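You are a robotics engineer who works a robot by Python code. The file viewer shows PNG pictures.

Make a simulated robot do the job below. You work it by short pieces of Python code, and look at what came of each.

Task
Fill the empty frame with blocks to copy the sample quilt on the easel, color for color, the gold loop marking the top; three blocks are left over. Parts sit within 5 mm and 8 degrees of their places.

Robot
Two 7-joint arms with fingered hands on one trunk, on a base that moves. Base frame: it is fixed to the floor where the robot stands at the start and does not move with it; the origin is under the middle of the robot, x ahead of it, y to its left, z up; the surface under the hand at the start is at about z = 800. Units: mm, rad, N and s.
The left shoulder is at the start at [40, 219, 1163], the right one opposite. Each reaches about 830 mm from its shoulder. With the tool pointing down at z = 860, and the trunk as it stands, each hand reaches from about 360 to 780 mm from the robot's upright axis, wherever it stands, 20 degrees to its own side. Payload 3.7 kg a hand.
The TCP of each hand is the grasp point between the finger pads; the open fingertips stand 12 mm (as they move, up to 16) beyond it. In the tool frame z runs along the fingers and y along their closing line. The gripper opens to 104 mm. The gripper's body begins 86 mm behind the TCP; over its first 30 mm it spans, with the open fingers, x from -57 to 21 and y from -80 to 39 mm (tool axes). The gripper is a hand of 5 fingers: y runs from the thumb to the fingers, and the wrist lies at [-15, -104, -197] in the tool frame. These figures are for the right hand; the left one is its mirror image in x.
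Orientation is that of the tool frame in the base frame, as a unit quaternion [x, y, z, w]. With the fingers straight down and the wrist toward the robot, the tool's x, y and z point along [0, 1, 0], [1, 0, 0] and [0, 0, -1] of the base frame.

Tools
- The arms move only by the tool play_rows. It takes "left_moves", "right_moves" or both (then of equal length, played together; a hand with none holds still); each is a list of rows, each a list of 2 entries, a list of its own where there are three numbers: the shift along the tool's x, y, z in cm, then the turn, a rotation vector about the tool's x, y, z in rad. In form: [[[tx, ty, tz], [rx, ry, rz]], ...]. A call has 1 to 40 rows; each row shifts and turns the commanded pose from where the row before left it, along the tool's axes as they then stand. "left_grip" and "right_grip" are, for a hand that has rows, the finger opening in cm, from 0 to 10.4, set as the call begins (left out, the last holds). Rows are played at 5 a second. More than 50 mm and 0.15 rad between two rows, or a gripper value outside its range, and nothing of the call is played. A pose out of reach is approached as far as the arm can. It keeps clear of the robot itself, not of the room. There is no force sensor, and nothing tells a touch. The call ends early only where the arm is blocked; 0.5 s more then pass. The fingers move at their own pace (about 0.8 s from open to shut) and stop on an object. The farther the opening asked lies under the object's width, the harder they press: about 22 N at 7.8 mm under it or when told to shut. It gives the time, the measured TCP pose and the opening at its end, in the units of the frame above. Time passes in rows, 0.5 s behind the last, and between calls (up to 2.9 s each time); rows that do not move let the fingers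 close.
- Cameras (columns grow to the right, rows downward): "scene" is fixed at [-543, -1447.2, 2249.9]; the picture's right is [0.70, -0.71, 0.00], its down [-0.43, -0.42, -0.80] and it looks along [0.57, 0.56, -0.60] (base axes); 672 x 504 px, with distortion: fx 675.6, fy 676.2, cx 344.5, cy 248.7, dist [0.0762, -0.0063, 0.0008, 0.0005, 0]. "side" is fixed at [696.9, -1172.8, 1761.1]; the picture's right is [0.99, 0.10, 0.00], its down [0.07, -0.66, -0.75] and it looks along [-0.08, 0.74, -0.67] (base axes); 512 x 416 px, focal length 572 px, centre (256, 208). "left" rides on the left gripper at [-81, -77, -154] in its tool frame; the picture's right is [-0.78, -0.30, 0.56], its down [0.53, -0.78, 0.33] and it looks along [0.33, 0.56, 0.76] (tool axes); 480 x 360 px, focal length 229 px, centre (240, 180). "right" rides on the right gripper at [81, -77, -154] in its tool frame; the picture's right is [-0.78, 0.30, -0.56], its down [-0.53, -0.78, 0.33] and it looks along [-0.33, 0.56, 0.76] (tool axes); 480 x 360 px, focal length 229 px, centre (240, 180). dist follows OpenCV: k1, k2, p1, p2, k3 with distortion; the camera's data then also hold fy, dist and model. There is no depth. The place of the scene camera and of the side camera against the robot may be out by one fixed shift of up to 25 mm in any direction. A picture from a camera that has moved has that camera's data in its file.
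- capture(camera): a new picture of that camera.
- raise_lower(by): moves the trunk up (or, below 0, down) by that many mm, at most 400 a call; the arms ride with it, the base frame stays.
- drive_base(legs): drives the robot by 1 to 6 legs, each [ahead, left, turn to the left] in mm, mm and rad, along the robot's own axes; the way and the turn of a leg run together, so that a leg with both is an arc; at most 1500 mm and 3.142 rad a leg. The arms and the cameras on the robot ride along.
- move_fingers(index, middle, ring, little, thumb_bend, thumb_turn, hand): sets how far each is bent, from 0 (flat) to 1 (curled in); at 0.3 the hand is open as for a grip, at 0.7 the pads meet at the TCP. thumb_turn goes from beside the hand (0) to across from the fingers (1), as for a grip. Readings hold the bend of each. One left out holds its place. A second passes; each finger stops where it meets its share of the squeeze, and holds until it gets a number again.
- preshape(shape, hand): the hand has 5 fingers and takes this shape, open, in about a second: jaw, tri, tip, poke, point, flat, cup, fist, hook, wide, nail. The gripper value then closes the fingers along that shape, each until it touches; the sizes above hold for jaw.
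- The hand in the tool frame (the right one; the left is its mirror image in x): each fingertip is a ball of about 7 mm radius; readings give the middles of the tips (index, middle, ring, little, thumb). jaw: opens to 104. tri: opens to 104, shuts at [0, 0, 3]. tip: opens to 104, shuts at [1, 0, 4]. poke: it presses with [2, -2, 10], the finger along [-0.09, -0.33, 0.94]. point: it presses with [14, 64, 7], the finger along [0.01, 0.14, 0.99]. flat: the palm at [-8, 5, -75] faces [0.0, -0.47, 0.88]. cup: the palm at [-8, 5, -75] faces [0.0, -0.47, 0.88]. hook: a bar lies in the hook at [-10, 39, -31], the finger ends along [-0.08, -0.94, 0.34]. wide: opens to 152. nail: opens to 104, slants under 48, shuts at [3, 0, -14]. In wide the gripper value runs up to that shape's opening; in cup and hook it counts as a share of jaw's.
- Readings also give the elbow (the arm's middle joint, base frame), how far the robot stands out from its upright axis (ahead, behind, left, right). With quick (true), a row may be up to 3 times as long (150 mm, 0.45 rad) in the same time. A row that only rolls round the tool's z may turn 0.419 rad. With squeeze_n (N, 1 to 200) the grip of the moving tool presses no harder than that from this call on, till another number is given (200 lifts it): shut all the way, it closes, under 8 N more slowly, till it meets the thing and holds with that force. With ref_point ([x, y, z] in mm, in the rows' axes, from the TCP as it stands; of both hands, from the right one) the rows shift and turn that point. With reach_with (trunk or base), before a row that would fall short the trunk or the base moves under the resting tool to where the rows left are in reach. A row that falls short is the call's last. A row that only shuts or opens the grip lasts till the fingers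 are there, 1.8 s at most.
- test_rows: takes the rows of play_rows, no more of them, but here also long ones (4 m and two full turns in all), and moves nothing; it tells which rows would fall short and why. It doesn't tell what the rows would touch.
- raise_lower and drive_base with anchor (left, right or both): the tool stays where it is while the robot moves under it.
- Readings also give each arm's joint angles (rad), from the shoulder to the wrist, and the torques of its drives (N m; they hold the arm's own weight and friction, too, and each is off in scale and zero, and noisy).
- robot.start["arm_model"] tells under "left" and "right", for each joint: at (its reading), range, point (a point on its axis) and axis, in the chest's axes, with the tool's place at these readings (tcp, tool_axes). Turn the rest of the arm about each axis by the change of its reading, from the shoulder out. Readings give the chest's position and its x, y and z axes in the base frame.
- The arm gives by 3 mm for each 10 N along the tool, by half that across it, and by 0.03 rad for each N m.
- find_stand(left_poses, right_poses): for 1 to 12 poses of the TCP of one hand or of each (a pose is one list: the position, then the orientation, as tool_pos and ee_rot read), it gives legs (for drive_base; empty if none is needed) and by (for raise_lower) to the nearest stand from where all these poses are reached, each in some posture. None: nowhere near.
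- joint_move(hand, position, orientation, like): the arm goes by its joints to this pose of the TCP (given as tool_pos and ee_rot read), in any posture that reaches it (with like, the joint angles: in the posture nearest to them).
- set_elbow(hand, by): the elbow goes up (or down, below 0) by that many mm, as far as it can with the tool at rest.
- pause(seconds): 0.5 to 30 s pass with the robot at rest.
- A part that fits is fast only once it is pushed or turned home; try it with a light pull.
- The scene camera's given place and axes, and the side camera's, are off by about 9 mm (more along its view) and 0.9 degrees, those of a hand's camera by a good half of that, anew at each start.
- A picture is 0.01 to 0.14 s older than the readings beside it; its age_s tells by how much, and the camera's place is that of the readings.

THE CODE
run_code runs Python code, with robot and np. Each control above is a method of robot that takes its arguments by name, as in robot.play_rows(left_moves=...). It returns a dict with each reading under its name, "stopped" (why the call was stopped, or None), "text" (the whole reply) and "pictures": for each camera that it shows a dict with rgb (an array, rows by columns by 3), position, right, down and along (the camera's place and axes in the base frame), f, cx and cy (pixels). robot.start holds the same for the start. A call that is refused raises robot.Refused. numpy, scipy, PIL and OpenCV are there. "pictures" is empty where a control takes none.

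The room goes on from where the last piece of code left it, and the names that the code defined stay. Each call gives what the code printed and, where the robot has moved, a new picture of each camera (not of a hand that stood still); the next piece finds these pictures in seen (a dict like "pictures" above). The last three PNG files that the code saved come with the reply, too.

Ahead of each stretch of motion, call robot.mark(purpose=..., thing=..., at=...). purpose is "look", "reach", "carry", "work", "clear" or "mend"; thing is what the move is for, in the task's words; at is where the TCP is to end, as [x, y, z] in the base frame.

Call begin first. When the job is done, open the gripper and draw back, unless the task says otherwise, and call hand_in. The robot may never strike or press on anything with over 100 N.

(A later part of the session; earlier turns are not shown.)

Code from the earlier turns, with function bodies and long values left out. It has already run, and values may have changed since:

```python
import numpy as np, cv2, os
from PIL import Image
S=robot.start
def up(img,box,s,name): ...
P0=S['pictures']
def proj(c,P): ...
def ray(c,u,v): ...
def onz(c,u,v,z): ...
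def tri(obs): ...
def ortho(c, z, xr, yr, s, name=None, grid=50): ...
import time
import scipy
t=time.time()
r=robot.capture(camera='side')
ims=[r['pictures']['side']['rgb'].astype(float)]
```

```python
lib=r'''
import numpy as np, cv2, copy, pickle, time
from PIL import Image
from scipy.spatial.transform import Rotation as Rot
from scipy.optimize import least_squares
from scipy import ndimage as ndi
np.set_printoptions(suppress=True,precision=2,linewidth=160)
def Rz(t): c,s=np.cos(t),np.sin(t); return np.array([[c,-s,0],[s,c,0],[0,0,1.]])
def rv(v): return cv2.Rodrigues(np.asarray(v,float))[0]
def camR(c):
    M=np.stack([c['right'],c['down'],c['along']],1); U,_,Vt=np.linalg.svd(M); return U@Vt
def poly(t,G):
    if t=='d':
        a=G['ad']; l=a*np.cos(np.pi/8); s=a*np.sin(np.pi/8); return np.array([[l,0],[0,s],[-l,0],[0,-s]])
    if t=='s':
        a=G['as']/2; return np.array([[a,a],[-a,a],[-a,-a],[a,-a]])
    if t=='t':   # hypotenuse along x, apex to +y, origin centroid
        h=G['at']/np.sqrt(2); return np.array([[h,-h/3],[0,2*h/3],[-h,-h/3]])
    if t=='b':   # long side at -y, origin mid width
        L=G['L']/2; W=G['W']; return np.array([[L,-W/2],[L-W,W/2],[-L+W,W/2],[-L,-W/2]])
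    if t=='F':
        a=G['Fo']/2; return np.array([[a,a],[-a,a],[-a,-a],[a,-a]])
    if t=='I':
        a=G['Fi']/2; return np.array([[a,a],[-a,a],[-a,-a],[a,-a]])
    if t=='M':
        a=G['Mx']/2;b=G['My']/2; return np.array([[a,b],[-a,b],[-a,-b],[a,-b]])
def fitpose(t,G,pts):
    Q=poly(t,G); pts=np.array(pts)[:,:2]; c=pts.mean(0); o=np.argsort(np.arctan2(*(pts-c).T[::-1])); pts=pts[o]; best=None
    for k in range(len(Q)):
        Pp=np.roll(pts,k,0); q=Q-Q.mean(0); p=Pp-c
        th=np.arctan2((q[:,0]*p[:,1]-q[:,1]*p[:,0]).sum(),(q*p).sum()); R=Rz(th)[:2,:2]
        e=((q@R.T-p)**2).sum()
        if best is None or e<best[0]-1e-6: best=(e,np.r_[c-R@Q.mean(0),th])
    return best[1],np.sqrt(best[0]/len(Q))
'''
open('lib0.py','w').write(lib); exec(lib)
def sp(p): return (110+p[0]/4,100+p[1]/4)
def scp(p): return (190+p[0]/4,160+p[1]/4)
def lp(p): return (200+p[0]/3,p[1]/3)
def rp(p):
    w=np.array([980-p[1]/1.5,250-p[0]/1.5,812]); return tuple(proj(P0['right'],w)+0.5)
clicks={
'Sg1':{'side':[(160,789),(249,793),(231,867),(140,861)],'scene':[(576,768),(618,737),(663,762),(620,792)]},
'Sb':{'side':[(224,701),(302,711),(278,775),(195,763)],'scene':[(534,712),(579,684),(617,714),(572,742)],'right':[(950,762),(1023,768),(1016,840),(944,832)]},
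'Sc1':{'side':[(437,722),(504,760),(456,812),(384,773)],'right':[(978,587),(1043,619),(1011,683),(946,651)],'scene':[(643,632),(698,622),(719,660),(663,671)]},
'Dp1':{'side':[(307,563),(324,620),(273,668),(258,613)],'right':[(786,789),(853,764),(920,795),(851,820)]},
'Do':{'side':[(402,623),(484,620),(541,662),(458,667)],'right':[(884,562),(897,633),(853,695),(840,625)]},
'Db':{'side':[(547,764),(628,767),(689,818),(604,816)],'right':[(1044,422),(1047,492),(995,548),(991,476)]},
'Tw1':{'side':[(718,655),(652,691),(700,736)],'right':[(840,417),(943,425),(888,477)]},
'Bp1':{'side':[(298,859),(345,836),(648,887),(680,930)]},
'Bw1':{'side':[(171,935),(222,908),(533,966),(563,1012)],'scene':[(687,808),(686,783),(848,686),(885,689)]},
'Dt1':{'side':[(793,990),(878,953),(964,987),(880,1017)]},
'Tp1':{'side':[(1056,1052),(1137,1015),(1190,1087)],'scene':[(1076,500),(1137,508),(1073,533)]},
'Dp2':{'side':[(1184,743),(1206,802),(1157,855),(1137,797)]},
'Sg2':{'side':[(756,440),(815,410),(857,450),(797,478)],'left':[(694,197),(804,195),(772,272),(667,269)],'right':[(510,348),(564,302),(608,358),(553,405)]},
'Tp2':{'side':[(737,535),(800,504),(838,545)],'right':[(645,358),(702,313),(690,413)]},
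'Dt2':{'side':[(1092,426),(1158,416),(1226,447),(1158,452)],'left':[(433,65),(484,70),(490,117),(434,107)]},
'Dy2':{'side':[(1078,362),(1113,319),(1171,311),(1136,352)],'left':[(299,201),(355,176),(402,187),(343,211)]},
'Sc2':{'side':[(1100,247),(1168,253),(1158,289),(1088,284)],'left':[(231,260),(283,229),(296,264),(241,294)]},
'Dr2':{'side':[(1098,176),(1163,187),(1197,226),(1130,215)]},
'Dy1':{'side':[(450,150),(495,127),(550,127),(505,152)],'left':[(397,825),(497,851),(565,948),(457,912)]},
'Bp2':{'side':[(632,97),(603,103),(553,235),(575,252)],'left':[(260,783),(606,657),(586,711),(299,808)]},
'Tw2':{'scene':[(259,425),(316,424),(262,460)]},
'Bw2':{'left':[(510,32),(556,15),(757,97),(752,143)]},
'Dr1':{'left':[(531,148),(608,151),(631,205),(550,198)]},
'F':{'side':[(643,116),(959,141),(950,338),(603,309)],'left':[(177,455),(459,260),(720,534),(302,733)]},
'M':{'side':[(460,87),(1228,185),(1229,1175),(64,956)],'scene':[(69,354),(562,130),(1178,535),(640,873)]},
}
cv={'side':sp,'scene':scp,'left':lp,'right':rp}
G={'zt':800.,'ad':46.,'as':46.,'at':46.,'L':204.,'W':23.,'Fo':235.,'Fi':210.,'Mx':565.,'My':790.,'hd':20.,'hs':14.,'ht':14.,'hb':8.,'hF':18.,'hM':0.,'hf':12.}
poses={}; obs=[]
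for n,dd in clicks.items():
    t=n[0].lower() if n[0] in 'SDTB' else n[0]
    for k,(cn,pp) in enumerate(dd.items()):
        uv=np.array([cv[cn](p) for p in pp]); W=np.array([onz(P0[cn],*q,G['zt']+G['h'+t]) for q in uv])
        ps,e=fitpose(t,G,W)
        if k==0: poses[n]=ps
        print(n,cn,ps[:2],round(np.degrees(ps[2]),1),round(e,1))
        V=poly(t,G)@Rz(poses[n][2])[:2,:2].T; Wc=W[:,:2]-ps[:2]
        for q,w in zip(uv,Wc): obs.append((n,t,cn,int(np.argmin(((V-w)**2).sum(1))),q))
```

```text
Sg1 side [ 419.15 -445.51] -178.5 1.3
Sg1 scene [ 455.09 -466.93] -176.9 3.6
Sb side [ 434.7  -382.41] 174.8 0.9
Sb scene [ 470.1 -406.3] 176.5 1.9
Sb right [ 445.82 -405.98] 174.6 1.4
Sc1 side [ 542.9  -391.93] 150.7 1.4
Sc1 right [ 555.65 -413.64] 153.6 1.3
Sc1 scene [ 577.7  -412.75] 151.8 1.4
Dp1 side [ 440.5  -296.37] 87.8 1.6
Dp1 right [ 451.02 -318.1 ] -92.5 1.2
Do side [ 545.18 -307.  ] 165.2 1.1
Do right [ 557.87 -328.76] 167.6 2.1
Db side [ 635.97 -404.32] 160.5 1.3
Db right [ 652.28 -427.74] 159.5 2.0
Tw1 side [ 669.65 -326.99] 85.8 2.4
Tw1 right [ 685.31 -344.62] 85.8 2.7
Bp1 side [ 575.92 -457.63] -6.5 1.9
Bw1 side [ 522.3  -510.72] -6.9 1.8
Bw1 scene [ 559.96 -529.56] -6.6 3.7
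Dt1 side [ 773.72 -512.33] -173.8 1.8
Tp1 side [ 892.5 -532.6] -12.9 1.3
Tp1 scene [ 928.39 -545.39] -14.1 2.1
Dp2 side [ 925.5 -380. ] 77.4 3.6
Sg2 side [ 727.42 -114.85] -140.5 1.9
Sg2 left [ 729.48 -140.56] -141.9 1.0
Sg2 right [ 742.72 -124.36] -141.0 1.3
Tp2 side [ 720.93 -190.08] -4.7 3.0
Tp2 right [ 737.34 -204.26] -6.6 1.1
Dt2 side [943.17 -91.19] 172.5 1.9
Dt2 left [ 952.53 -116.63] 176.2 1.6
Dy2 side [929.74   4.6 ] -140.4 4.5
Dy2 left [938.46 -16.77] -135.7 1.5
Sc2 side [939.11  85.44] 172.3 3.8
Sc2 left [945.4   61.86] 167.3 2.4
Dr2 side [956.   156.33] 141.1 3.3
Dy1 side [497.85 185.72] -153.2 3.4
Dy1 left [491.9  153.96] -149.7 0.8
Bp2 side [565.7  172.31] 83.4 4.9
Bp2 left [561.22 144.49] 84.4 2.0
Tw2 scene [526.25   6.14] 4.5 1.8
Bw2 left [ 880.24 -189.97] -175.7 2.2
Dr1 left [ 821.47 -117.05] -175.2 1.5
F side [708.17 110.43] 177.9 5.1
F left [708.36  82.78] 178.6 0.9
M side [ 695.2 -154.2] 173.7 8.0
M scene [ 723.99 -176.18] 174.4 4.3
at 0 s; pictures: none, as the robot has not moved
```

```python
lib=r'''
import scipy.sparse as sps
GK=['zt','ad','as','at','L','W','Fo','Fi','Mx','My','hd','hs','ht','hb','hF','hM','hf','fl','fr']
G.setdefault('fl',0.);G.setdefault('fr',0.)
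# object: dict(t,p=[x,y,th,dz,rx,ry],on='mat'|'frame'|'free',sig=6 sigmas,p0)
def mkobj(t,p,on='mat',sig=None):
    p=np.r_[p,np.zeros(6-len(p))].astype(float)
    return dict(t=t,p=p,p0=p.copy(),on=on,sig=np.array(sig if sig is not None else [30,30,.5,1e-3,1e-5,1e-5],float))
def verts(o,G,p=None,t=None):
    p=o['p'] if p is None else p; t=t or o['t']; Q=poly(t,G); n=len(Q)
    z0={'mat':G['zt'],'frame':G['zt']+G['hf'],'free':0}[o['on']]+p[3]
    lo,hi=(G['hf'],G['hF']) if t=='I' else (0,G['h'+t])
    V=np.r_[np.c_[Q,np.full(n,hi)],np.c_[Q,np.full(n,lo)]]
    return V@(rv([p[4],p[5],0])@Rz(p[2])).T+[p[0],p[1],z0]
def cam(im,cc=None,ic=None,G_=None):
    c=im['c']; cc=CC[im['cam']] if cc is None else cc; ic=im['ic'] if ic is None else ic
    R0=im['R0']; pos=c['position']+R0@cc[:3]; R=R0@rv(cc[3:])
    if im['cam'] in('left','right'):
        tcp=im['tcp']; Rr=rv(ic[3:]); pos=tcp+Rr@(pos-tcp)+ic[:3]; R=Rr@R
    d=dict(c); d.update(position=pos,right=R[:,0],down=R[:,1],along=R[:,2]); d['cx']=c['cx']-0.5; d['cy']=c['cy']-0.5
    g=G_ or G
    if im['cam'] in('left','right'): d['f']=c['f']*(1+g['f'+im['cam'][0]])
    return d
CAMOFF={'left':np.array([-81,-77,-154.]),'right':np.array([81,-77,-154.])}
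def addim(cn,c,state,mask=None,rd=None):
    im=dict(cam=cn,c=c,R0=camR(c),ic=np.zeros(6),state=dict(state),mask=mask,E=None,f=c['rgb'].astype(np.float32))
    if cn in('left','right'):
        ax=np.array([[-.78,-.30,.56],[.53,-.78,.33],[.33,.56,.76]]) if cn=='left' else np.array([[-.78,.30,-.56],[-.53,-.78,.33],[-.33,.56,.76]])
        if rd is not None: im['tcp']=np.array(rd[cn+'_tool_pos'],float); im['Rt']=im['R0']@RTC[cn].T
        else: im['Rt']=im['R0']@RTC[cn].T; im['tcp']=c['position']-im['Rt']@CAMOFF[cn]
    IM.append(im); return im
def planes(V):
    n=len(V)//2; up=V[0]-V[n]; 
    if np.linalg.norm(up)<1e-6: return None
    up=up/np.linalg.norm(up); N=[up,-up]; D=[up@V[0],-up@V[n]]
    for i in range(n):
        m=np.cross(V[(i+1)%n]-V[i],up); m/=np.linalg.norm(m); N.append(m); D.append(m@V[i])
    return np.array(N),np.array(D)
def hit(C,P,pl,grow=0.):
    N,D=pl; d=P-C; a=(D+grow-N@C)[None,:]; b=d@N.T
    with np.errstate(divide='ignore',invalid='ignore'): t=a/b
    t0=np.where(b<0,t,-np.inf).max(1); t1=np.where(b>0,t,np.inf).min(1)
    return (t0<t1)&(t0<1)&(t1>0)
EXTRA=[]
def edges(im,names=None,step=3.,minsep=2.2):
    c=cam(im); C=c['position']; H,Wd=c['rgb'].shape[:2]; out=[]
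    Vs={n:verts(OB[k],G) for n,k in im['state'].items()}
    PL={n:planes(V) for n,V in Vs.items() if n not in('M',)}
    for n,k in im['state'].items():
        if names is not None and n not in names: continue
        o=OB[k]
        for t in (['F','I'] if o['t']=='F' else [o['t']]):
            V=verts(o,G,t=t); m=len(V)//2
            if ((V-C)@c['along']).min()<20 and t!='M': continue
            E=[]
            if t=='M':
                E=[(i,(i+1)%4) for i in range(4)]
            else:
                N,D=planes(V); vis=(N@C-D)[2:]>0
                if t=='I': vis=~vis
                uv=proj(c,V)
                for i in range(m):
                    j=(i+1)%m; e=uv[j]-uv[i]; nn=np.array([-e[1],e[0]])/np.linalg.norm(e)
                    sep=abs(((uv[i+m]+uv[j+m]-uv[i]-uv[j])/2)@nn)
                    ms=minsep*(1.5 if im['cam']=='right' else 1)
                    if vis[i] and 0.5<sep<ms: continue
                    E.append((i,j))
                    if vis[i] and sep>=ms: E.append((i+m,j+m))
                    if t!='I' and vis[i]!=vis[i-1]: E.append((i,i+m))
            for a,b in E:
                if t=='M': ts=np.linspace(0.02,0.98,60)
                else:
                    L=np.linalg.norm(proj(c,V[a])-proj(c,V[b]))
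                    if L<6.5 or L>3000: continue
                    q=max(1,int((L-5)/step)); ts=(2.5+(np.arange(q)+.5)/q*(L-5))/L
                    if q>24: ts=np.linspace(ts[0],ts[-1],24)
                P=V[a]+ts[:,None]*(V[b]-V[a]); ok=((P-C)@c['along'])>20
                uv=proj(c,P); ok&=(uv[:,0]>5)&(uv[:,0]<Wd-6)&(uv[:,1]>5)&(uv[:,1]<H-6)
                if not ok.any(): continue
                for n2,pl in list(PL.items())+EXTRA:
                    if n2==n or pl is None: continue
                    if n2=='F' and o['on']!='mat': continue
                    ok&=~hit(C,P,pl,0.0 if o['on']=='frame' and n2!='E' else 1.5)
                if o['on']=='frame' and 'F' in im['state']:
                    fo=OB[im['state']['F']]; zr=G['zt']+G['hF']; s=(zr-C[2])/(P[:,2]-C[2]); X=(C+s[:,None]*(P-C))[:,:2]-fo['p'][:2]
                    X=X@Rz(fo['p'][2])[:2,:2]; ok&=(P[:,2]>zr)|(np.abs(X).max(1)<G['Fi']/2-1)
                if im['mask'] is not None and ok.any():
                    ii=np.clip(np.round(uv).astype(int),0,[Wd-1,H-1]); ok&=~im['mask'][ii[:,1],ii[:,0]]
                if not ok.any(): continue
                tg=proj(c,P+(V[b]-V[a])*1e-3)-uv; tg/=np.linalg.norm(tg,axis=1)[:,None]
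                out.append(dict(n=n,k=k,t=t,a=a,b=b,ts=ts[ok],uv=uv[ok],tg=tg[ok]))
    return out
def measure(im,r=2.,names=None,thr=5.,sel=None):
    E=edges(im,names); f=im['f']; ss=np.arange(-r-1,r+1.01,.25); res=[]
    for e in E:
        if sel is not None and not sel(e): continue
        nr=np.c_[-e['tg'][:,1],e['tg'][:,0]]
        pr=0
        for w in(-1.5,-.75,0,.75,1.5):
            pt=e['uv'][:,None,:]+ss[None,:,None]*nr[:,None,:]+w*e['tg'][:,None,:]
            pr=pr+cv2.remap(f,pt[...,0].astype(np.float32),pt[...,1].astype(np.float32),cv2.INTER_LINEAR,borderMode=cv2.BORDER_REPLICATE)/5
        g=ndi.gaussian_filter1d(pr,2.0,axis=1,order=1,mode='nearest')*4; g=np.linalg.norm(g,axis=2)
        pk=np.zeros_like(g,bool); pk[:,1:-1]=(g[:,1:-1]>=g[:,:-2])&(g[:,1:-1]>g[:,2:]); pk&=np.abs(ss)<=r
        sc=np.where(pk,np.sqrt(g)*np.exp(-.5*(ss/(r*.7))**2),0); i=sc.argmax(1); rr=np.arange(len(i)); ok=(sc[rr,i]>0)&(g[rr,i]>thr)
        if not ok.any(): continue
        rr=rr[ok];i=i[ok]; a,b,c_=g[rr,i-1],g[rr,i],g[rr,i+1]; s=ss[i]+.25*.5*(a-c_)/(a-2*b+c_-1e-9)
        e=dict(e); e.update(ts=e['ts'][ok],m=e['uv'][ok]+s[:,None]*nr[ok],nr=nr[ok],w=np.clip(b/25,0.2,1)*(0.5 if e['a']>=(3 if e['t']=='t' else 4) else 1)*(0.3 if e['t']=='M' else 1),s=s); res.append(e)
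    im['E']=res; return res
def pack(im):
    gr={}
    for e in im['E'] or []: gr.setdefault((e['k'],e['t']),[]).append(e)
    out=[]
    for (k,t),es in gr.items():
        out.append(dict(k=k,t=t,a=np.concatenate([np.full(len(e['ts']),e['a']) for e in es]),b=np.concatenate([np.full(len(e['ts']),e['b']) for e in es]),**{q:np.concatenate([e[q] for e in es]) for q in('ts','m','nr','w')}))
    return out
DEP={'d':['ad','hd'],'s':['as','hs'],'t':['at','ht'],'b':['L','W','hb'],'F':['Fo','hF'],'I':['Fi','hF','hf'],'M':['Mx','My']}
CSIG={'left':[3,3,3,.008,.008,.008],'right':[3,3,3,.008,.008,.008],'scene':[20,20,25,.015,.015,.015],'side':[20,20,25,.015,.015,.015]}
ISIG=np.array([.4,.4,.4,.0012,.0012,.0012])
GSIG={k:10. for k in GK}; GSIG.update(hM=1e-4,fl=1e-5,fr=1e-5,zt=5,Mx=30,My=30)
G0=dict(G)
def solve(ims,free=('G','C','I','O'),objs=None,iters=3,sig=0.5,hub=1.0,cov=False):
    idx={};n=0
    def add(k,m):
        nonlocal n; idx[k]=np.arange(n,n+m); n+=m
    pk=[pack(im) for im in ims]
    if 'G' in free:
        for k in GK: add(('G',k),1)
    if 'C' in free:
        for k in CC: add(('C',k),6)
    if 'I' in free:
        for i,im in enumerate(ims):
            if im['cam'] in('left','right'): add(('I',i),6)
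    if 'O' in free:
        for k in sorted({g['k'] for p in pk for g in p}):
            if objs is None or k in objs: add(('O',k),6)
    eps=np.array([.01,.01,.01,1e-4,1e-4,1e-4]); epo=np.array([.01,.01,1e-4,.01,1e-4,1e-4])
    for it in range(iters):
        Hs=np.zeros((n,n)); gs=np.zeros(n); allr=[]
        for i,im in enumerate(ims):
            c=cam(im); cs=[];ci=[]
            if 'C' in free:
                for j in range(6): d=np.zeros(6);d[j]=eps[j]; cs.append((cam(im,cc=CC[im['cam']]+d),eps[j])); ci.append(idx[('C',im['cam'])][j])
            if ('I',i) in idx:
                for j in range(6): d=np.zeros(6);d[j]=eps[j]; cs.append((cam(im,ic=im['ic']+d),eps[j])); ci.append(idx[('I',i)][j])
            if 'G' in free and im['cam'] in('left','right'):
                k='f'+im['cam'][0]; g2=dict(G); g2[k]+=1e-4; cs.append((cam(im,G_=g2),1e-4)); ci.append(idx[('G',k)][0])
            rs=[]
            for g in pk[i]:
                o=OB[g['k']]
                def R_(c,V): return ((proj(c,V[g['a']]+g['ts'][:,None]*(V[g['b']]-V[g['a']]))-g['m'])*g['nr']).sum(1)
                V=verts(o,G,t=g['t']); r=R_(c,V); J=[(R_(c2,V)-r)/e for c2,e in cs]; ii=list(ci)
                if ('O',g['k']) in idx:
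                    for j in range(6): d=np.zeros(6);d[j]=epo[j]; J.append((R_(c,verts(o,G,o['p']+d,g['t']))-r)/epo[j]); ii.append(idx[('O',g['k'])][j])
                if 'G' in free:
                    for k in set(DEP[g['t']]+['zt']+(['hf'] if o['on']=='frame' else [])):
                        g2=dict(G); g2[k]+=.01; J.append((R_(c,verts(o,g2,t=g['t']))-r)/.01); ii.append(idx[('G',k)][0])
                rs.append(r)
                if not J: continue
                J=np.array(J).T; w=g['w']/(1+(r/(sig*hub))**2)/sig**2*im.get('wt',1)
                Hs[np.ix_(ii,ii)]+=J.T@(J*w[:,None]); gs[ii]+=J.T@(w*r)
            im['rms']=(1.48*np.median(np.abs(np.concatenate(rs))),sum(map(len,rs))) if rs else (0,0)
        for (a,k),ii in idx.items():
            if a=='G': v=np.array([G[k]-G0[k]]); s=np.array([GSIG[k]])
            if a=='C': v=CC[k]; s=np.array(CSIG[k])
            if a=='I': v=ims[k]['ic']; s=ims[k].get('isig',ISIG)
            if a=='O': v=OB[k]['p']-OB[k]['p0']; s=OB[k]['sig']
            Hs[ii,ii]+=1/s**2; gs[ii]+=v/s**2
        D=1/np.sqrt(np.diag(Hs)); dx=-D*np.linalg.solve(Hs*D*D[:,None],gs*D)
        for (a,k),ii in idx.items():
            if a=='G': G[k]+=dx[ii[0]]
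            if a=='C': CC[k]=CC[k]+dx[ii]
            if a=='I': ims[k]['ic']=ims[k]['ic']+dx[ii]
            if a=='O': OB[k]['p']=OB[k]['p']+dx[ii]
    if cov:
        sd=D*np.sqrt(np.diag(np.linalg.inv(Hs*D*D[:,None]))); return {k:sd[ii] for k,ii in idx.items()}
def draw(im,name,box=None,s=3,pts=True,extra=None,lines=True):
    c=cam(im); H,W=c['rgb'].shape[:2]; x0,y0,x1,y1=[int(v) for v in (box or (0,0,W,H))]; x0=max(x0,0);y0=max(y0,0);x1=min(x1,W);y1=min(y1,H)
    a=cv2.resize(c['rgb'][y0:y1,x0:x1],None,fx=s,fy=s,interpolation=cv2.INTER_CUBIC)
    T=lambda uv:tuple(np.round(((uv+.5-[x0,y0])*s-.5)*16).astype(int).tolist())
    if lines:
        for e in edges(im,minsep=0):
            for u,t in zip(e['uv'],e['tg']): cv2.line(a,T(u-t*.8),T(u+t*.8),(0,255,255),1,cv2.LINE_AA,4)
    if pts:
        for e in im['E'] or []:
            for u in e['m']: cv2.circle(a,T(u),12,(255,0,255),-1,cv2.LINE_AA,4)
    for P,col in extra or []:
        uv=proj(c,P)
        for i in range(len(uv)): cv2.line(a,T(uv[i]),T(uv[(i+1)%len(uv)]),col,1,cv2.LINE_AA,4)
    if name: Image.fromarray(a).save(name)
    return a
def pmask(shape,polys):
    m=np.zeros(shape[:2],np.uint8)
    for p in polys: cv2.fillPoly(m,[np.array(p,np.int32)],1)
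    return m>0
'''
open('lib1.py','w').write(lib); exec(lib)
CC={k:np.zeros(6) for k in ['left','right','scene','side']}
RTC={h:Rot.from_quat(S[h+'_ee_rot']).as_matrix().T@camR(P0[h]) for h in('left','right')}
for h in RTC: print(h,RTC[h].T, Rot.from_quat(S[h+'_ee_rot']).as_matrix().T@(P0[h]['position']-S[h+'_tool_pos']))
OB={}; IM=[]
for n,p in poses.items(): OB[n]=mkobj(n[0].lower() if n[0] in 'SDTB' else n[0],p)
ST={n:n for n in OB}
masks={'side':[[(110,60),(200,80),(236,135),(236,180),(110,180)],[(296,320),(303,250),(320,228),(326,168),(342,168),(388,255),(390,338),(360,338)]],
'scene':[[(276,188),(322,188),(356,226),(354,246),(322,242),(316,265),(310,338),(190,338),(190,270),(276,285)],[(368,210),(430,238),(450,280),(442,292),(402,306),(368,286),(378,232)]],
'left':[[(0,220),(150,138),(190,134),(240,165),(236,185),(175,215),(215,235),(240,280),(285,302),(285,335),(150,300),(150,360),(0,360)]],
'right':[[(240,44),(330,120),(480,230),(480,360),(320,270),(240,305),(200,312),(192,295),(250,235),(270,200),(288,180),(240,190),(232,180),(240,150),(190,157),(186,150),(212,120),(202,98)]]}
I0={cn:addim(cn,P0[cn],ST,pmask(P0[cn]['rgb'].shape,masks[cn]),S) for cn in CC}
for cn,im in I0.items():
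    im['E']=[]
    for n,t,c_,vi,q in obs:
        if c_==cn:
            im['E'].append(dict(n=n,k=n,t=t,a=vi,b=vi,ts=np.zeros(2),m=np.array([q-.5,q-.5]),nr=np.eye(2),w=np.ones(2)))
solve(IM,iters=6,sig=0.7,hub=2)
print({k:round(v,1) for k,v in G.items()}); print(CC); print([im['rms'] for im in IM])
t=time.time()
for r in (2.5,2,1.5,1.5):
    for im in IM: measure(im,r)
    sd=solve(IM,iters=3,sig=0.35,hub=1.5,cov=True)
print(time.time()-t)
print({k:(round(v,1),round(sd[('G',k)][0],2)) for k,v in G.items()}); print({k:v*[1,1,1,1e3,1e3,1e3] for k,v in CC.items()}); print([im['rms'] for im in IM])
draw(I0['side'],'a.png',(110,100,440,416),4,pts=False); draw(I0['left'],'b.png',(230,0,480,360),4,pts=False); draw(I0['right'],'c.png',(0,0,300,360),4,pts=False)
```

```text
left [[-0.78 -0.3   0.56]
 [ 0.53 -0.78  0.33]
 [ 0.33  0.56  0.76]] [ -81.5   -77.74 -154.68]
right [[-0.78  0.3  -0.56]
 [-0.54 -0.78  0.33]
 [-0.33  0.56  0.76]] [  81.29  -77.35 -153.58]
{'zt': np.float64(806.7), 'ad': np.float64(44.8), 'as': np.float64(45.2), 'at': np.float64(45.0), 'L': np.float64(198.3), 'W': np.float64(20.2), 'Fo': np.float64(225.5), 'Fi': np.float64(210.0), 'Mx': np.float64(567.3), 'My': np.float64(797.6), 'hd': np.float64(26.6), 'hs': np.float64(19.2), 'ht': np.float64(18.7), 'hb': np.float64(13.9), 'hF': np.float64(25.6), 'hM': np.float64(0.0), 'hf': np.float64(12.0), 'fl': np.float64(0.0), 'fr': np.float64(0.0)}
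{'left': array([-3.54, -0.61,  2.33, -0.  , -0.  ,  0.01]), 'right': array([-1.81,  2.64,  1.42, -0.  , -0.01, -0.  ]), 'scene': array([ -2.02,  -0.13, -16.17,  -0.  ,  -0.01,   0.  ]), 'side': array([-0.02, -0.87, -0.76, -0.  , -0.  , -0.01])}
[(np.float64(0.31906707844424514), 72), (np.float64(0.4563114684816955), 60), (np.float64(0.4206431782567859), 52), (np.float64(0.494051142576705), 170)]
8.801929950714111
{'zt': (np.float64(811.2), np.float64(2.96)), 'ad': (np.float64(45.5), np.float64(0.3)), 'as': (np.float64(45.8), np.float64(0.3)), 'at': (np.float64(45.4), np.float64(0.47)), 'L': (np.float64(200.0), np.float64(1.29)), 'W': (np.float64(21.7), np.float64(0.17)), 'Fo': (np.float64(227.1), np.float64(1.36)), 'Fi': (np.float64(203.3), np.float64(1.23)), 'Mx': (np.float64(568.8), np.float64(3.41)), 'My': (np.float64(799.9), np.float64(4.77)), 'hd': (np.float64(23.1), np.float64(0.21)), 'hs': (np.float64(15.0), np.float64(0.2)), 'ht': (np.float64(15.6), np.float64(0.39)), 'hb': (np.float64(11.1), np.float64(0.18)), 'hF': (np.float64(21.1), np.float64(0.24)), 'hM': (np.float64(0.0), np.float64(0.0)), 'hf': (np.float64(12.0), np.float64(10.0)), 'fl': (np.float64(0.0), np.float64(0.0)), 'fr': (np.float64(0.0), np.float64(0.0))}
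{'left': array([-4.18,  0.41,  4.32,  1.28, -0.57, -2.31]), 'right': array([-1.44,  3.98,  1.11, -1.59, -3.76, -2.02]), 'scene': array([  4.59,   1.65, -11.38,   0.14, -13.94,   2.62]), 'side': array([ -3.04,   3.3 ,  -2.72,   0.39,   1.34, -14.72])}
[(np.float64(0.09277808196273925), 521), (np.float64(0.2621385476715686), 381), (np.float64(0.17188151392295722), 444), (np.float64(0.16448889426175714), 885)]
at 0 s; pictures: a.png, b.png, c.png
```

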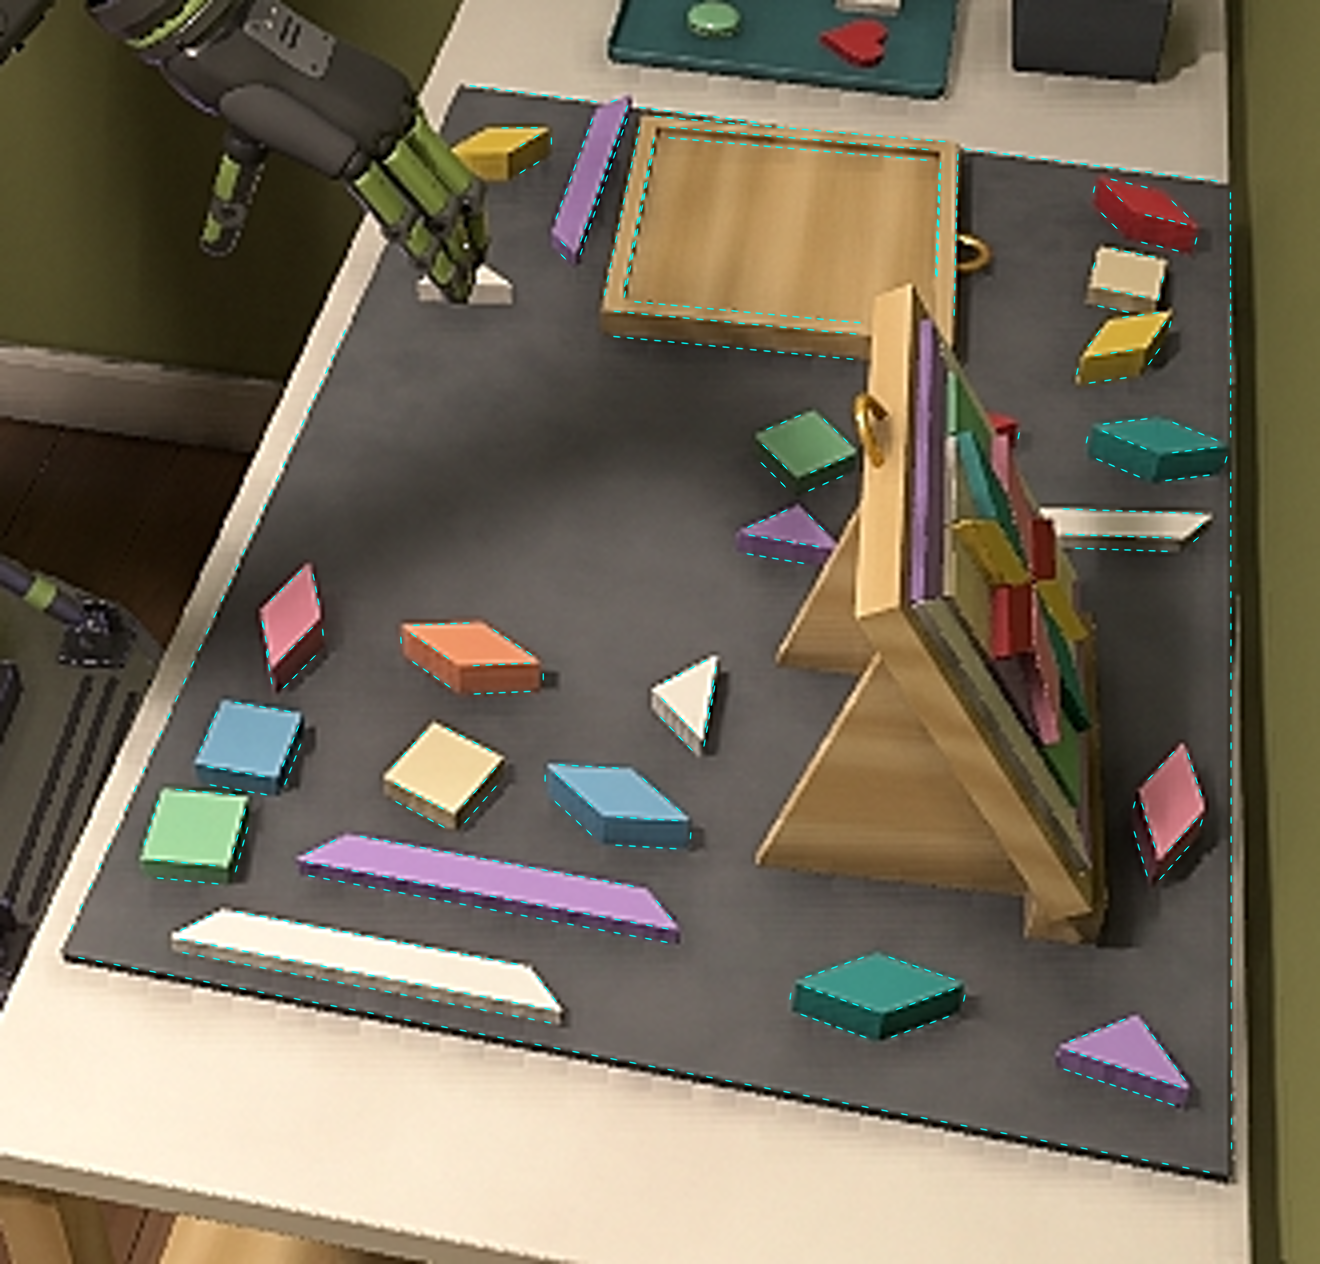

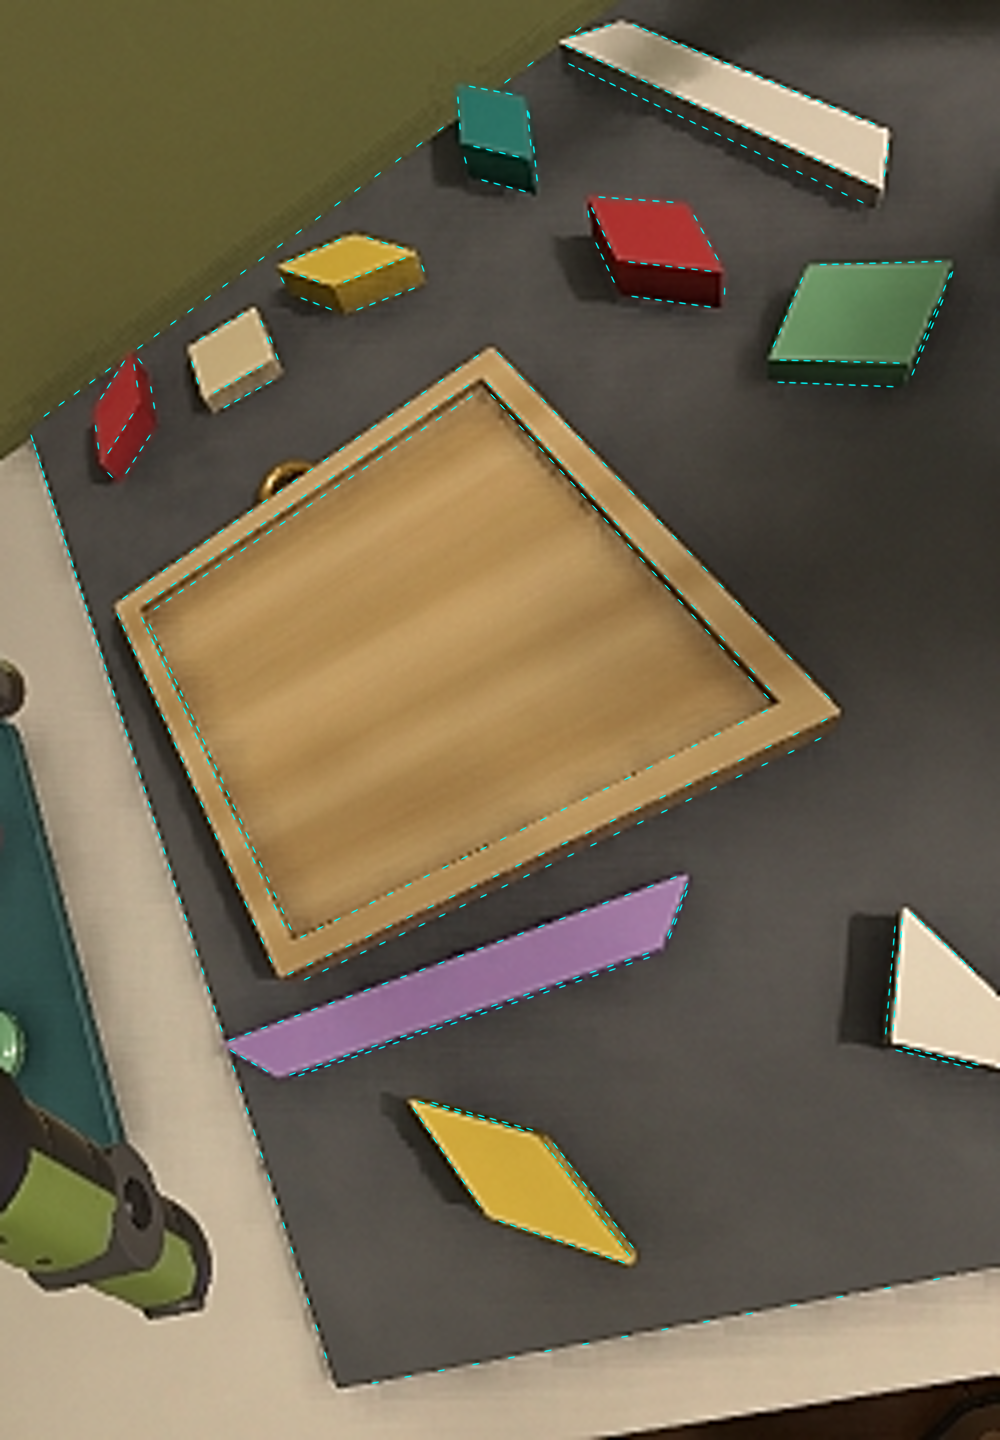

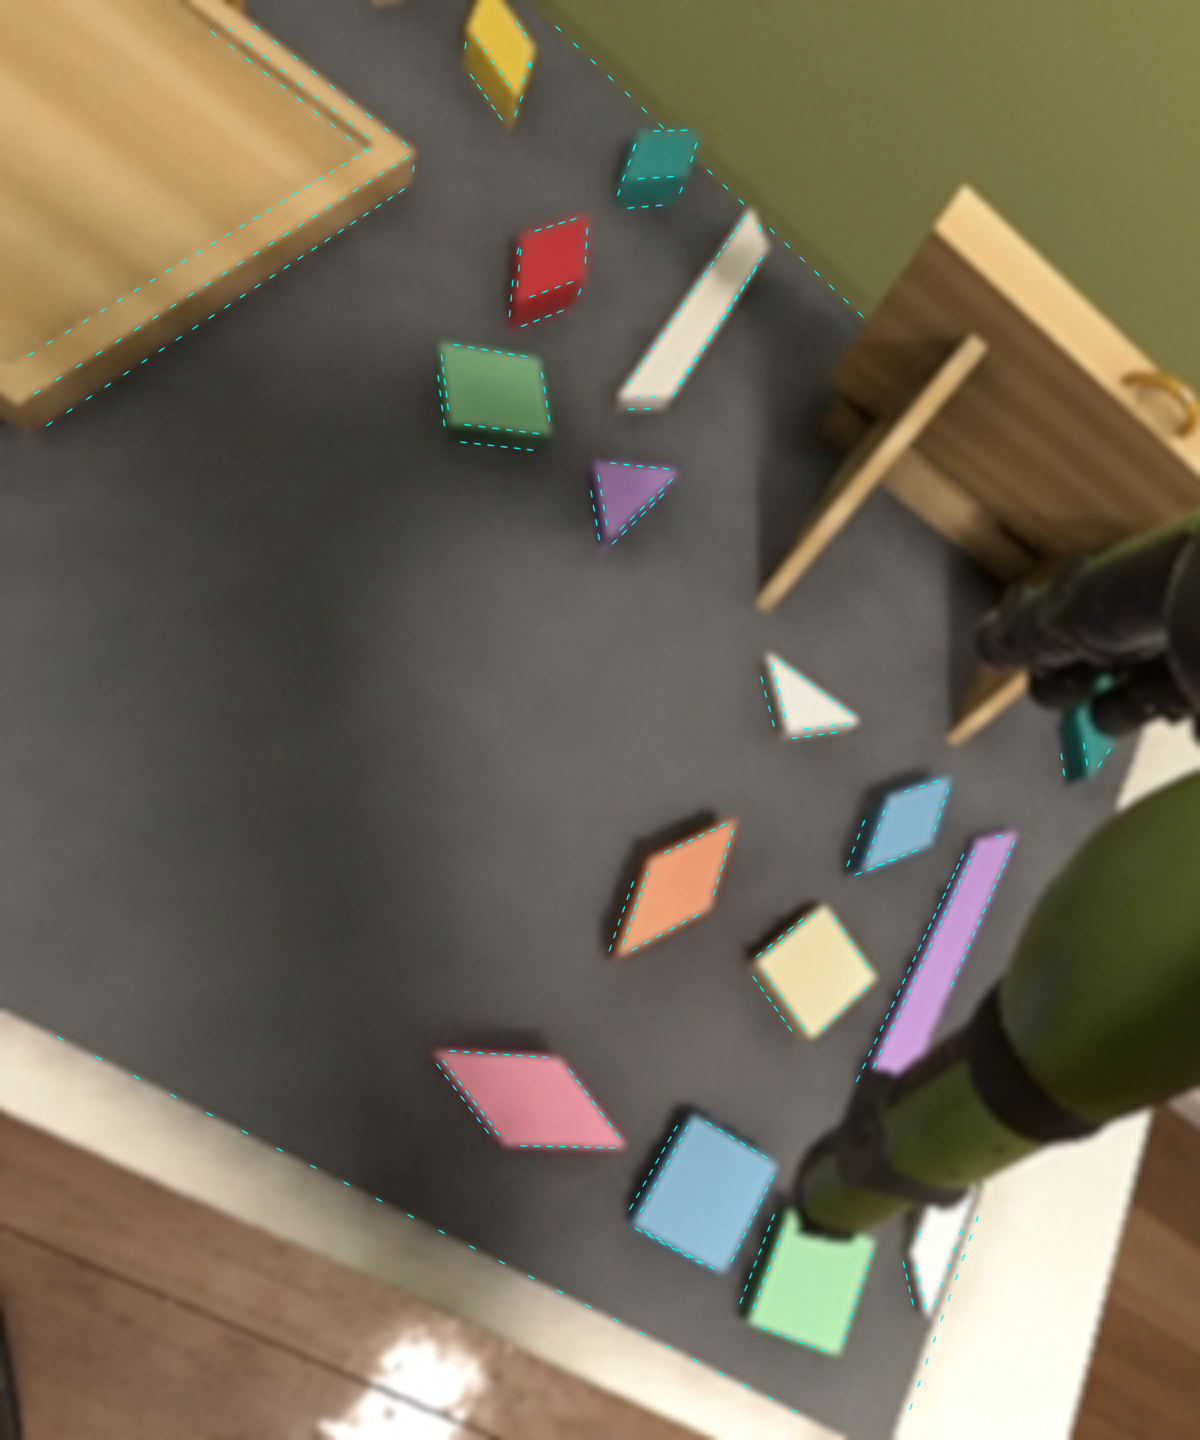

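```python
for n,o in OB.items(): print(n,o['p'][:2],round(np.degrees(o['p'][2]),1))
cS,cC,cL,cR=[cam(I0[k]) for k in('side','scene','left','right')]
def o_s(p): u=sp(p); return (cS,u[0]-.5,u[1]-.5)
def o_c(p): u=scp(p); return (cC,u[0]-.5,u[1]-.5)
def o_r(p): return (cR,p[0]/4-.5,p[1]/4-.5)
EZ={}
for n,ob in {'top far front':[o_s((912,284)),o_c((736,208))],'top far back':[o_s((875,295)),o_c((720,229)),o_r((935,228))],'top near front':[o_s((901,608)),o_c((954,330))],'top near back':[o_s((857,617)),o_c((940,350))],
 'bot near front':[o_s((1092,912)),o_c((1029,471))],'leg near':[o_s((755,863)),o_c((855,574)),o_r((953,744))],'leg far':[o_s((777,662)),o_c((730,496)),o_r((762,611))],'foot near back':[o_s((1026,936)),o_c((1000,513))],'table corner':[(cS,95.6,386),(cC,369.2,404.2)]}.items():
    p,e=tri(ob); EZ[n]=p; print(n,p,e)
print('table far right corner',onz(cC,511,310.5,808), 'left near',onz(cC,145,204,808),'left far',onz(cS,415.5,77,808),onz(cS,243,60,808), 'far edge',onz(cS,422,400,808))
print('floor/wall',[onz(cC,*p,0) for p in [(481,462),(530,500)]],[onz(cC,*p,0) for p in [(0,443),(130,374),(178,350)]])
up(P0['scene']['rgb'],(330,260,560,504),4,'a.png')
up(P0['scene']['rgb'],(0,340,280,504),4,'b.png')
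ortho(cS,270,(-450,450),(-450,450),1,'c.png')
```

```text
Sg1 [ 425.68 -462.29] -180.0
Sb [ 440.34 -401.11] 174.5
Sc1 [ 546.27 -408.12] 153.8
Dp1 [ 445.81 -315.9 ] 86.6
Do [ 548.68 -326.33] 168.0
Db [ 639.11 -420.46] 160.1
Tw1 [ 671.74 -341.55] 86.3
Bp1 [ 580.1  -473.41] -5.9
Bw1 [ 527.75 -526.88] -5.8
Dt1 [ 775.67 -521.76] -173.9
Tp1 [ 893.82 -540.2 ] -15.0
Dp2 [ 924.51 -390.91] 76.9
Sg2 [ 725.75 -129.14] -142.0
Tp2 [ 721.2  -206.07] -6.7
Dt2 [ 940.08 -104.3 ] 174.6
Dy2 [927.05  -7.05] -138.4
Sc2 [933.98  68.83] 167.8
Dr2 [950.36 141.11] 141.7
Dy1 [495.89 156.42] -149.2
Bp2 [563.12 147.03] 84.6
Tw2 [494.02  11.29] 4.7
Bw2 [ 871.69 -175.8 ] -175.8
Dr1 [ 814.62 -105.48] -174.8
F [705.31  88.1 ] 178.6
M [ 695.62 -165.95] 174.4
top far front [ 767.01 -255.19 1052.4 ] [array([ 0.1, -0.3]), array([0.1, 0.2])]
top far back [ 749.25 -253.97 1041.12] [array([-0.1,  0.3]), array([-0.1, -0. ]), array([ 0.2, -0.4])]
top near front [ 763.25 -480.89 1050.77] [array([ 0.1, -0.5]), array([0.1, 0.2])]
top near back [ 744.89 -482.84 1043.87] [array([ 0. , -0.1]), array([0., 0.])]
bot near front [ 875.93 -481.69  850.9 ] [array([-0.1,  0.6]), array([-0.2, -0.3])]
leg near [ 713.56 -438.57  812.02] [array([ 0.5, -0.5]), array([-0.3,  0.6]), array([ 0.4, -0.1])]
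leg far [ 717.27 -298.28  810.28] [array([-0.1,  0.4]), array([-0.4,  0. ]), array([ 0.4, -0.4])]
foot near back [ 848.7  -476.5   819.75] [array([-0.1,  0.6]), array([-0.2, -0.3])]
table corner [ 347.51 -638.46  804.09] [array([ 0.3, -1.5]), array([0.6, 0.8])]
table far right corner [ 929.64 -697.42  808.  ] left near [453.69 660.35 808.  ] left far [1053.08  611.77  808.  ] [458.72 654.88 808.  ] far edge [ 947.63 -601.82  808.  ]
floor/wall [array([ 944.38, -677.98,    0.  ]), array([ 938.96, -897.01,    0.  ])] [array([-314.02,  740.59,    0.  ]), array([228.39, 694.15,   0.  ]), array([457.99, 666.24,   0.  ])]
at 0 s; pictures: a.png, b.png, c.png
```

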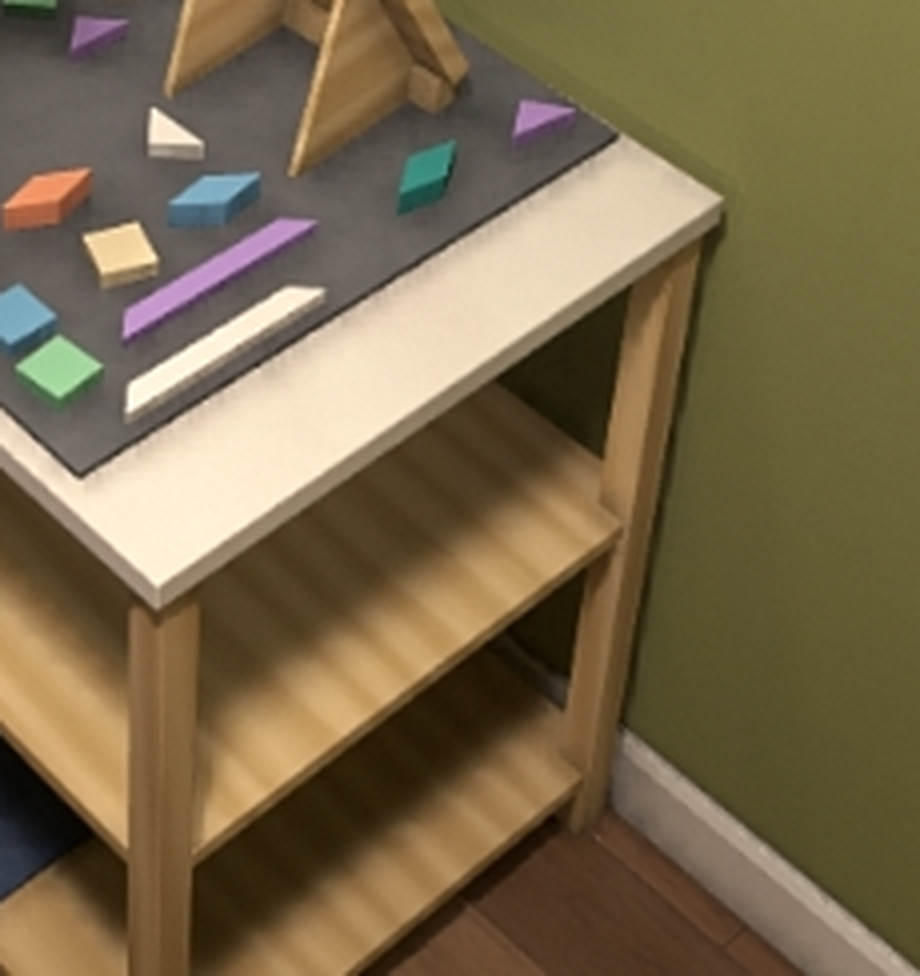

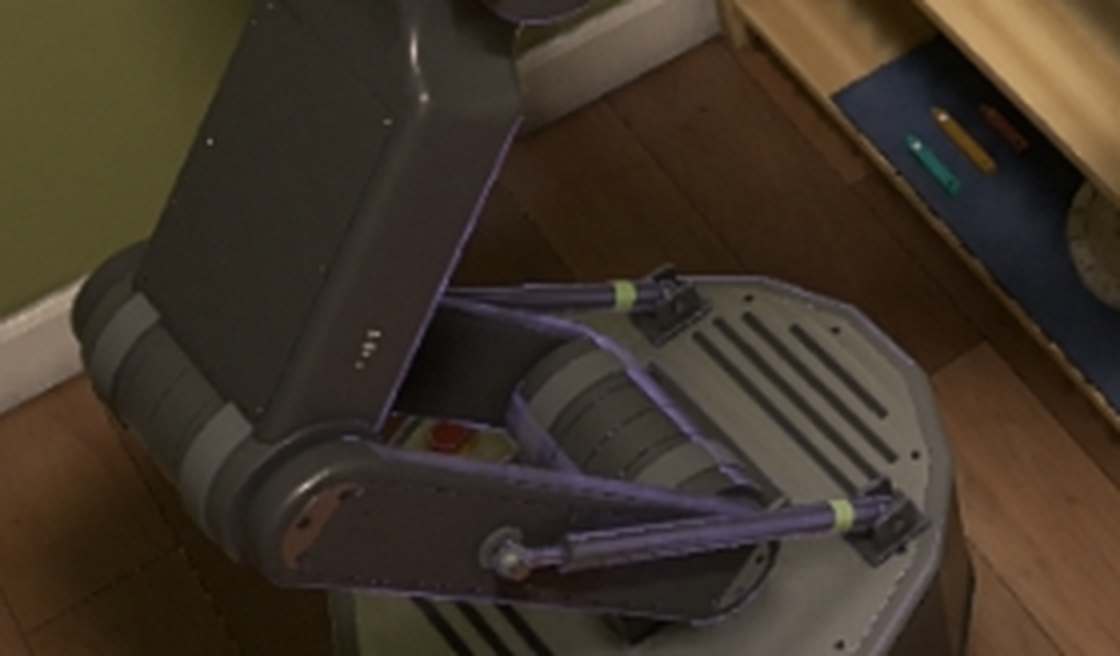

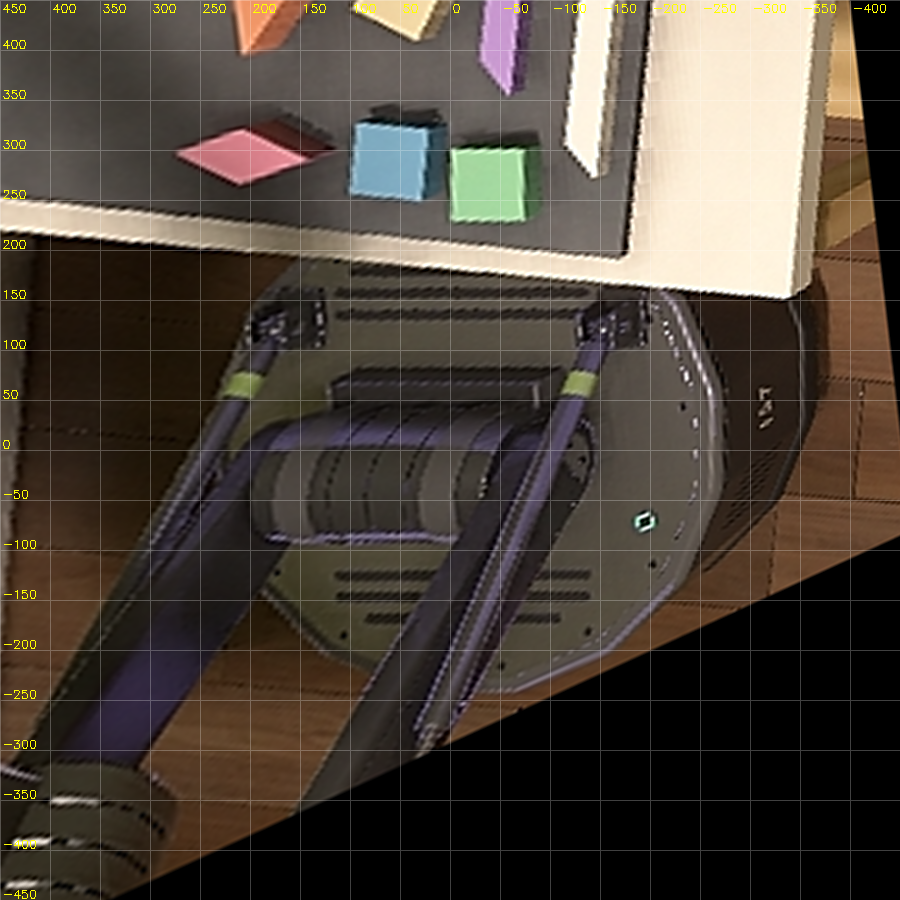

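```python
def oc(p,o,s): return (o[0]+p[0]/s-.5,o[1]+p[1]/s-.5)
nW=np.array([np.cos(np.radians(-5.6)),np.sin(np.radians(-5.6)),0]); tW=np.array([-nW[1],nW[0],0])
for p in [(608,808),(700,884),(810,975)]:
    w=onz(cC,*oc(p,(330,260),4),0); print('skirt',w,w@nW)
for p in [(722,198),(620,132)]:
    w=onz(cC,*oc(p,(330,260),4),808); print('table far',w,w@nW)
w=onz(cC,*oc((158,587),(330,260),4),808); print('table near',w,w@nW,w@tW)
for p in [(0,414),(520,140),(718,35)]:
    w=onz(cC,*oc(p,(0,340),4),0); print('left skirt',w,w@tW)
def enh(img,box,s,name,lo=None):
    x0,y0,x1,y1=box; a=img[y0:y1,x0:x1].astype(float); l,h=np.percentile(a,[1,lo or 99]); a=np.clip((a-l)/(h-l)*255,0,255).astype(np.uint8)
    Image.fromarray(cv2.resize(a,None,fx=s,fy=s,interpolation=cv2.INTER_CUBIC)).save(name)
enh(P0['scene']['rgb'],(220,0,340,200),5,'a.png',90)
enh(P0['side']['rgb'],(380,0,480,140),6,'b.png',80)
# sample model
a,b,c_=EZ['top far front'],EZ['top near front'],EZ['bot near front']
ex=(a-b)/np.linalg.norm(a-b); ey=b-c_; ey-=ex*(ey@ex); ey/=np.linalg.norm(ey); en=np.cross(ex,ey); cen=(a+c_)/2
print(ex,ey,en,cen,np.linalg.norm(a-b),np.linalg.norm(b-c_))
im=I0['side']; out=[]
for h in (4,9,17):
    u,v=np.meshgrid(np.arange(-125,125,.55),np.arange(125,-125,-.55)); Pw=cen+u[...,None]*ex+v[...,None]*ey+h*en
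    uv=proj(cS,Pw).astype(np.float32); out.append(cv2.remap(np.mean(ims,0).astype(np.uint8),uv[...,0],uv[...,1],cv2.INTER_CUBIC))
Image.fromarray(np.hstack(out)).save('c.png')
```

```text
skirt [ 947.58 -678.02    0.  ] 1009.2184223425949
skirt [ 940.67 -786.81    0.  ] 1012.9564523981918
skirt [ 932.9 -909.1    0. ] 1017.1562746766025
table far [ 933.33 -691.27  808.  ] 996.3279820392352
table far [ 942.54 -588.22  808.  ] 995.4453992962743
table near [ 340.43 -642.02  808.  ] 401.4556426141872 -605.7404175382386
left skirt [-315.35  742.01    0.  ] 707.6958393563236
left skirt [225.34 693.12   0.  ] 711.800423692619
left skirt [467.5  672.39   0.  ] 714.7994274798871
[0.02 1.   0.01] [-0.49  0.    0.87] [ 0.87 -0.02  0.49] [ 821.47 -368.44  951.65] 225.73437638151512 229.44251481134538
at 0 s; pictures: a.png, b.png, c.png
```

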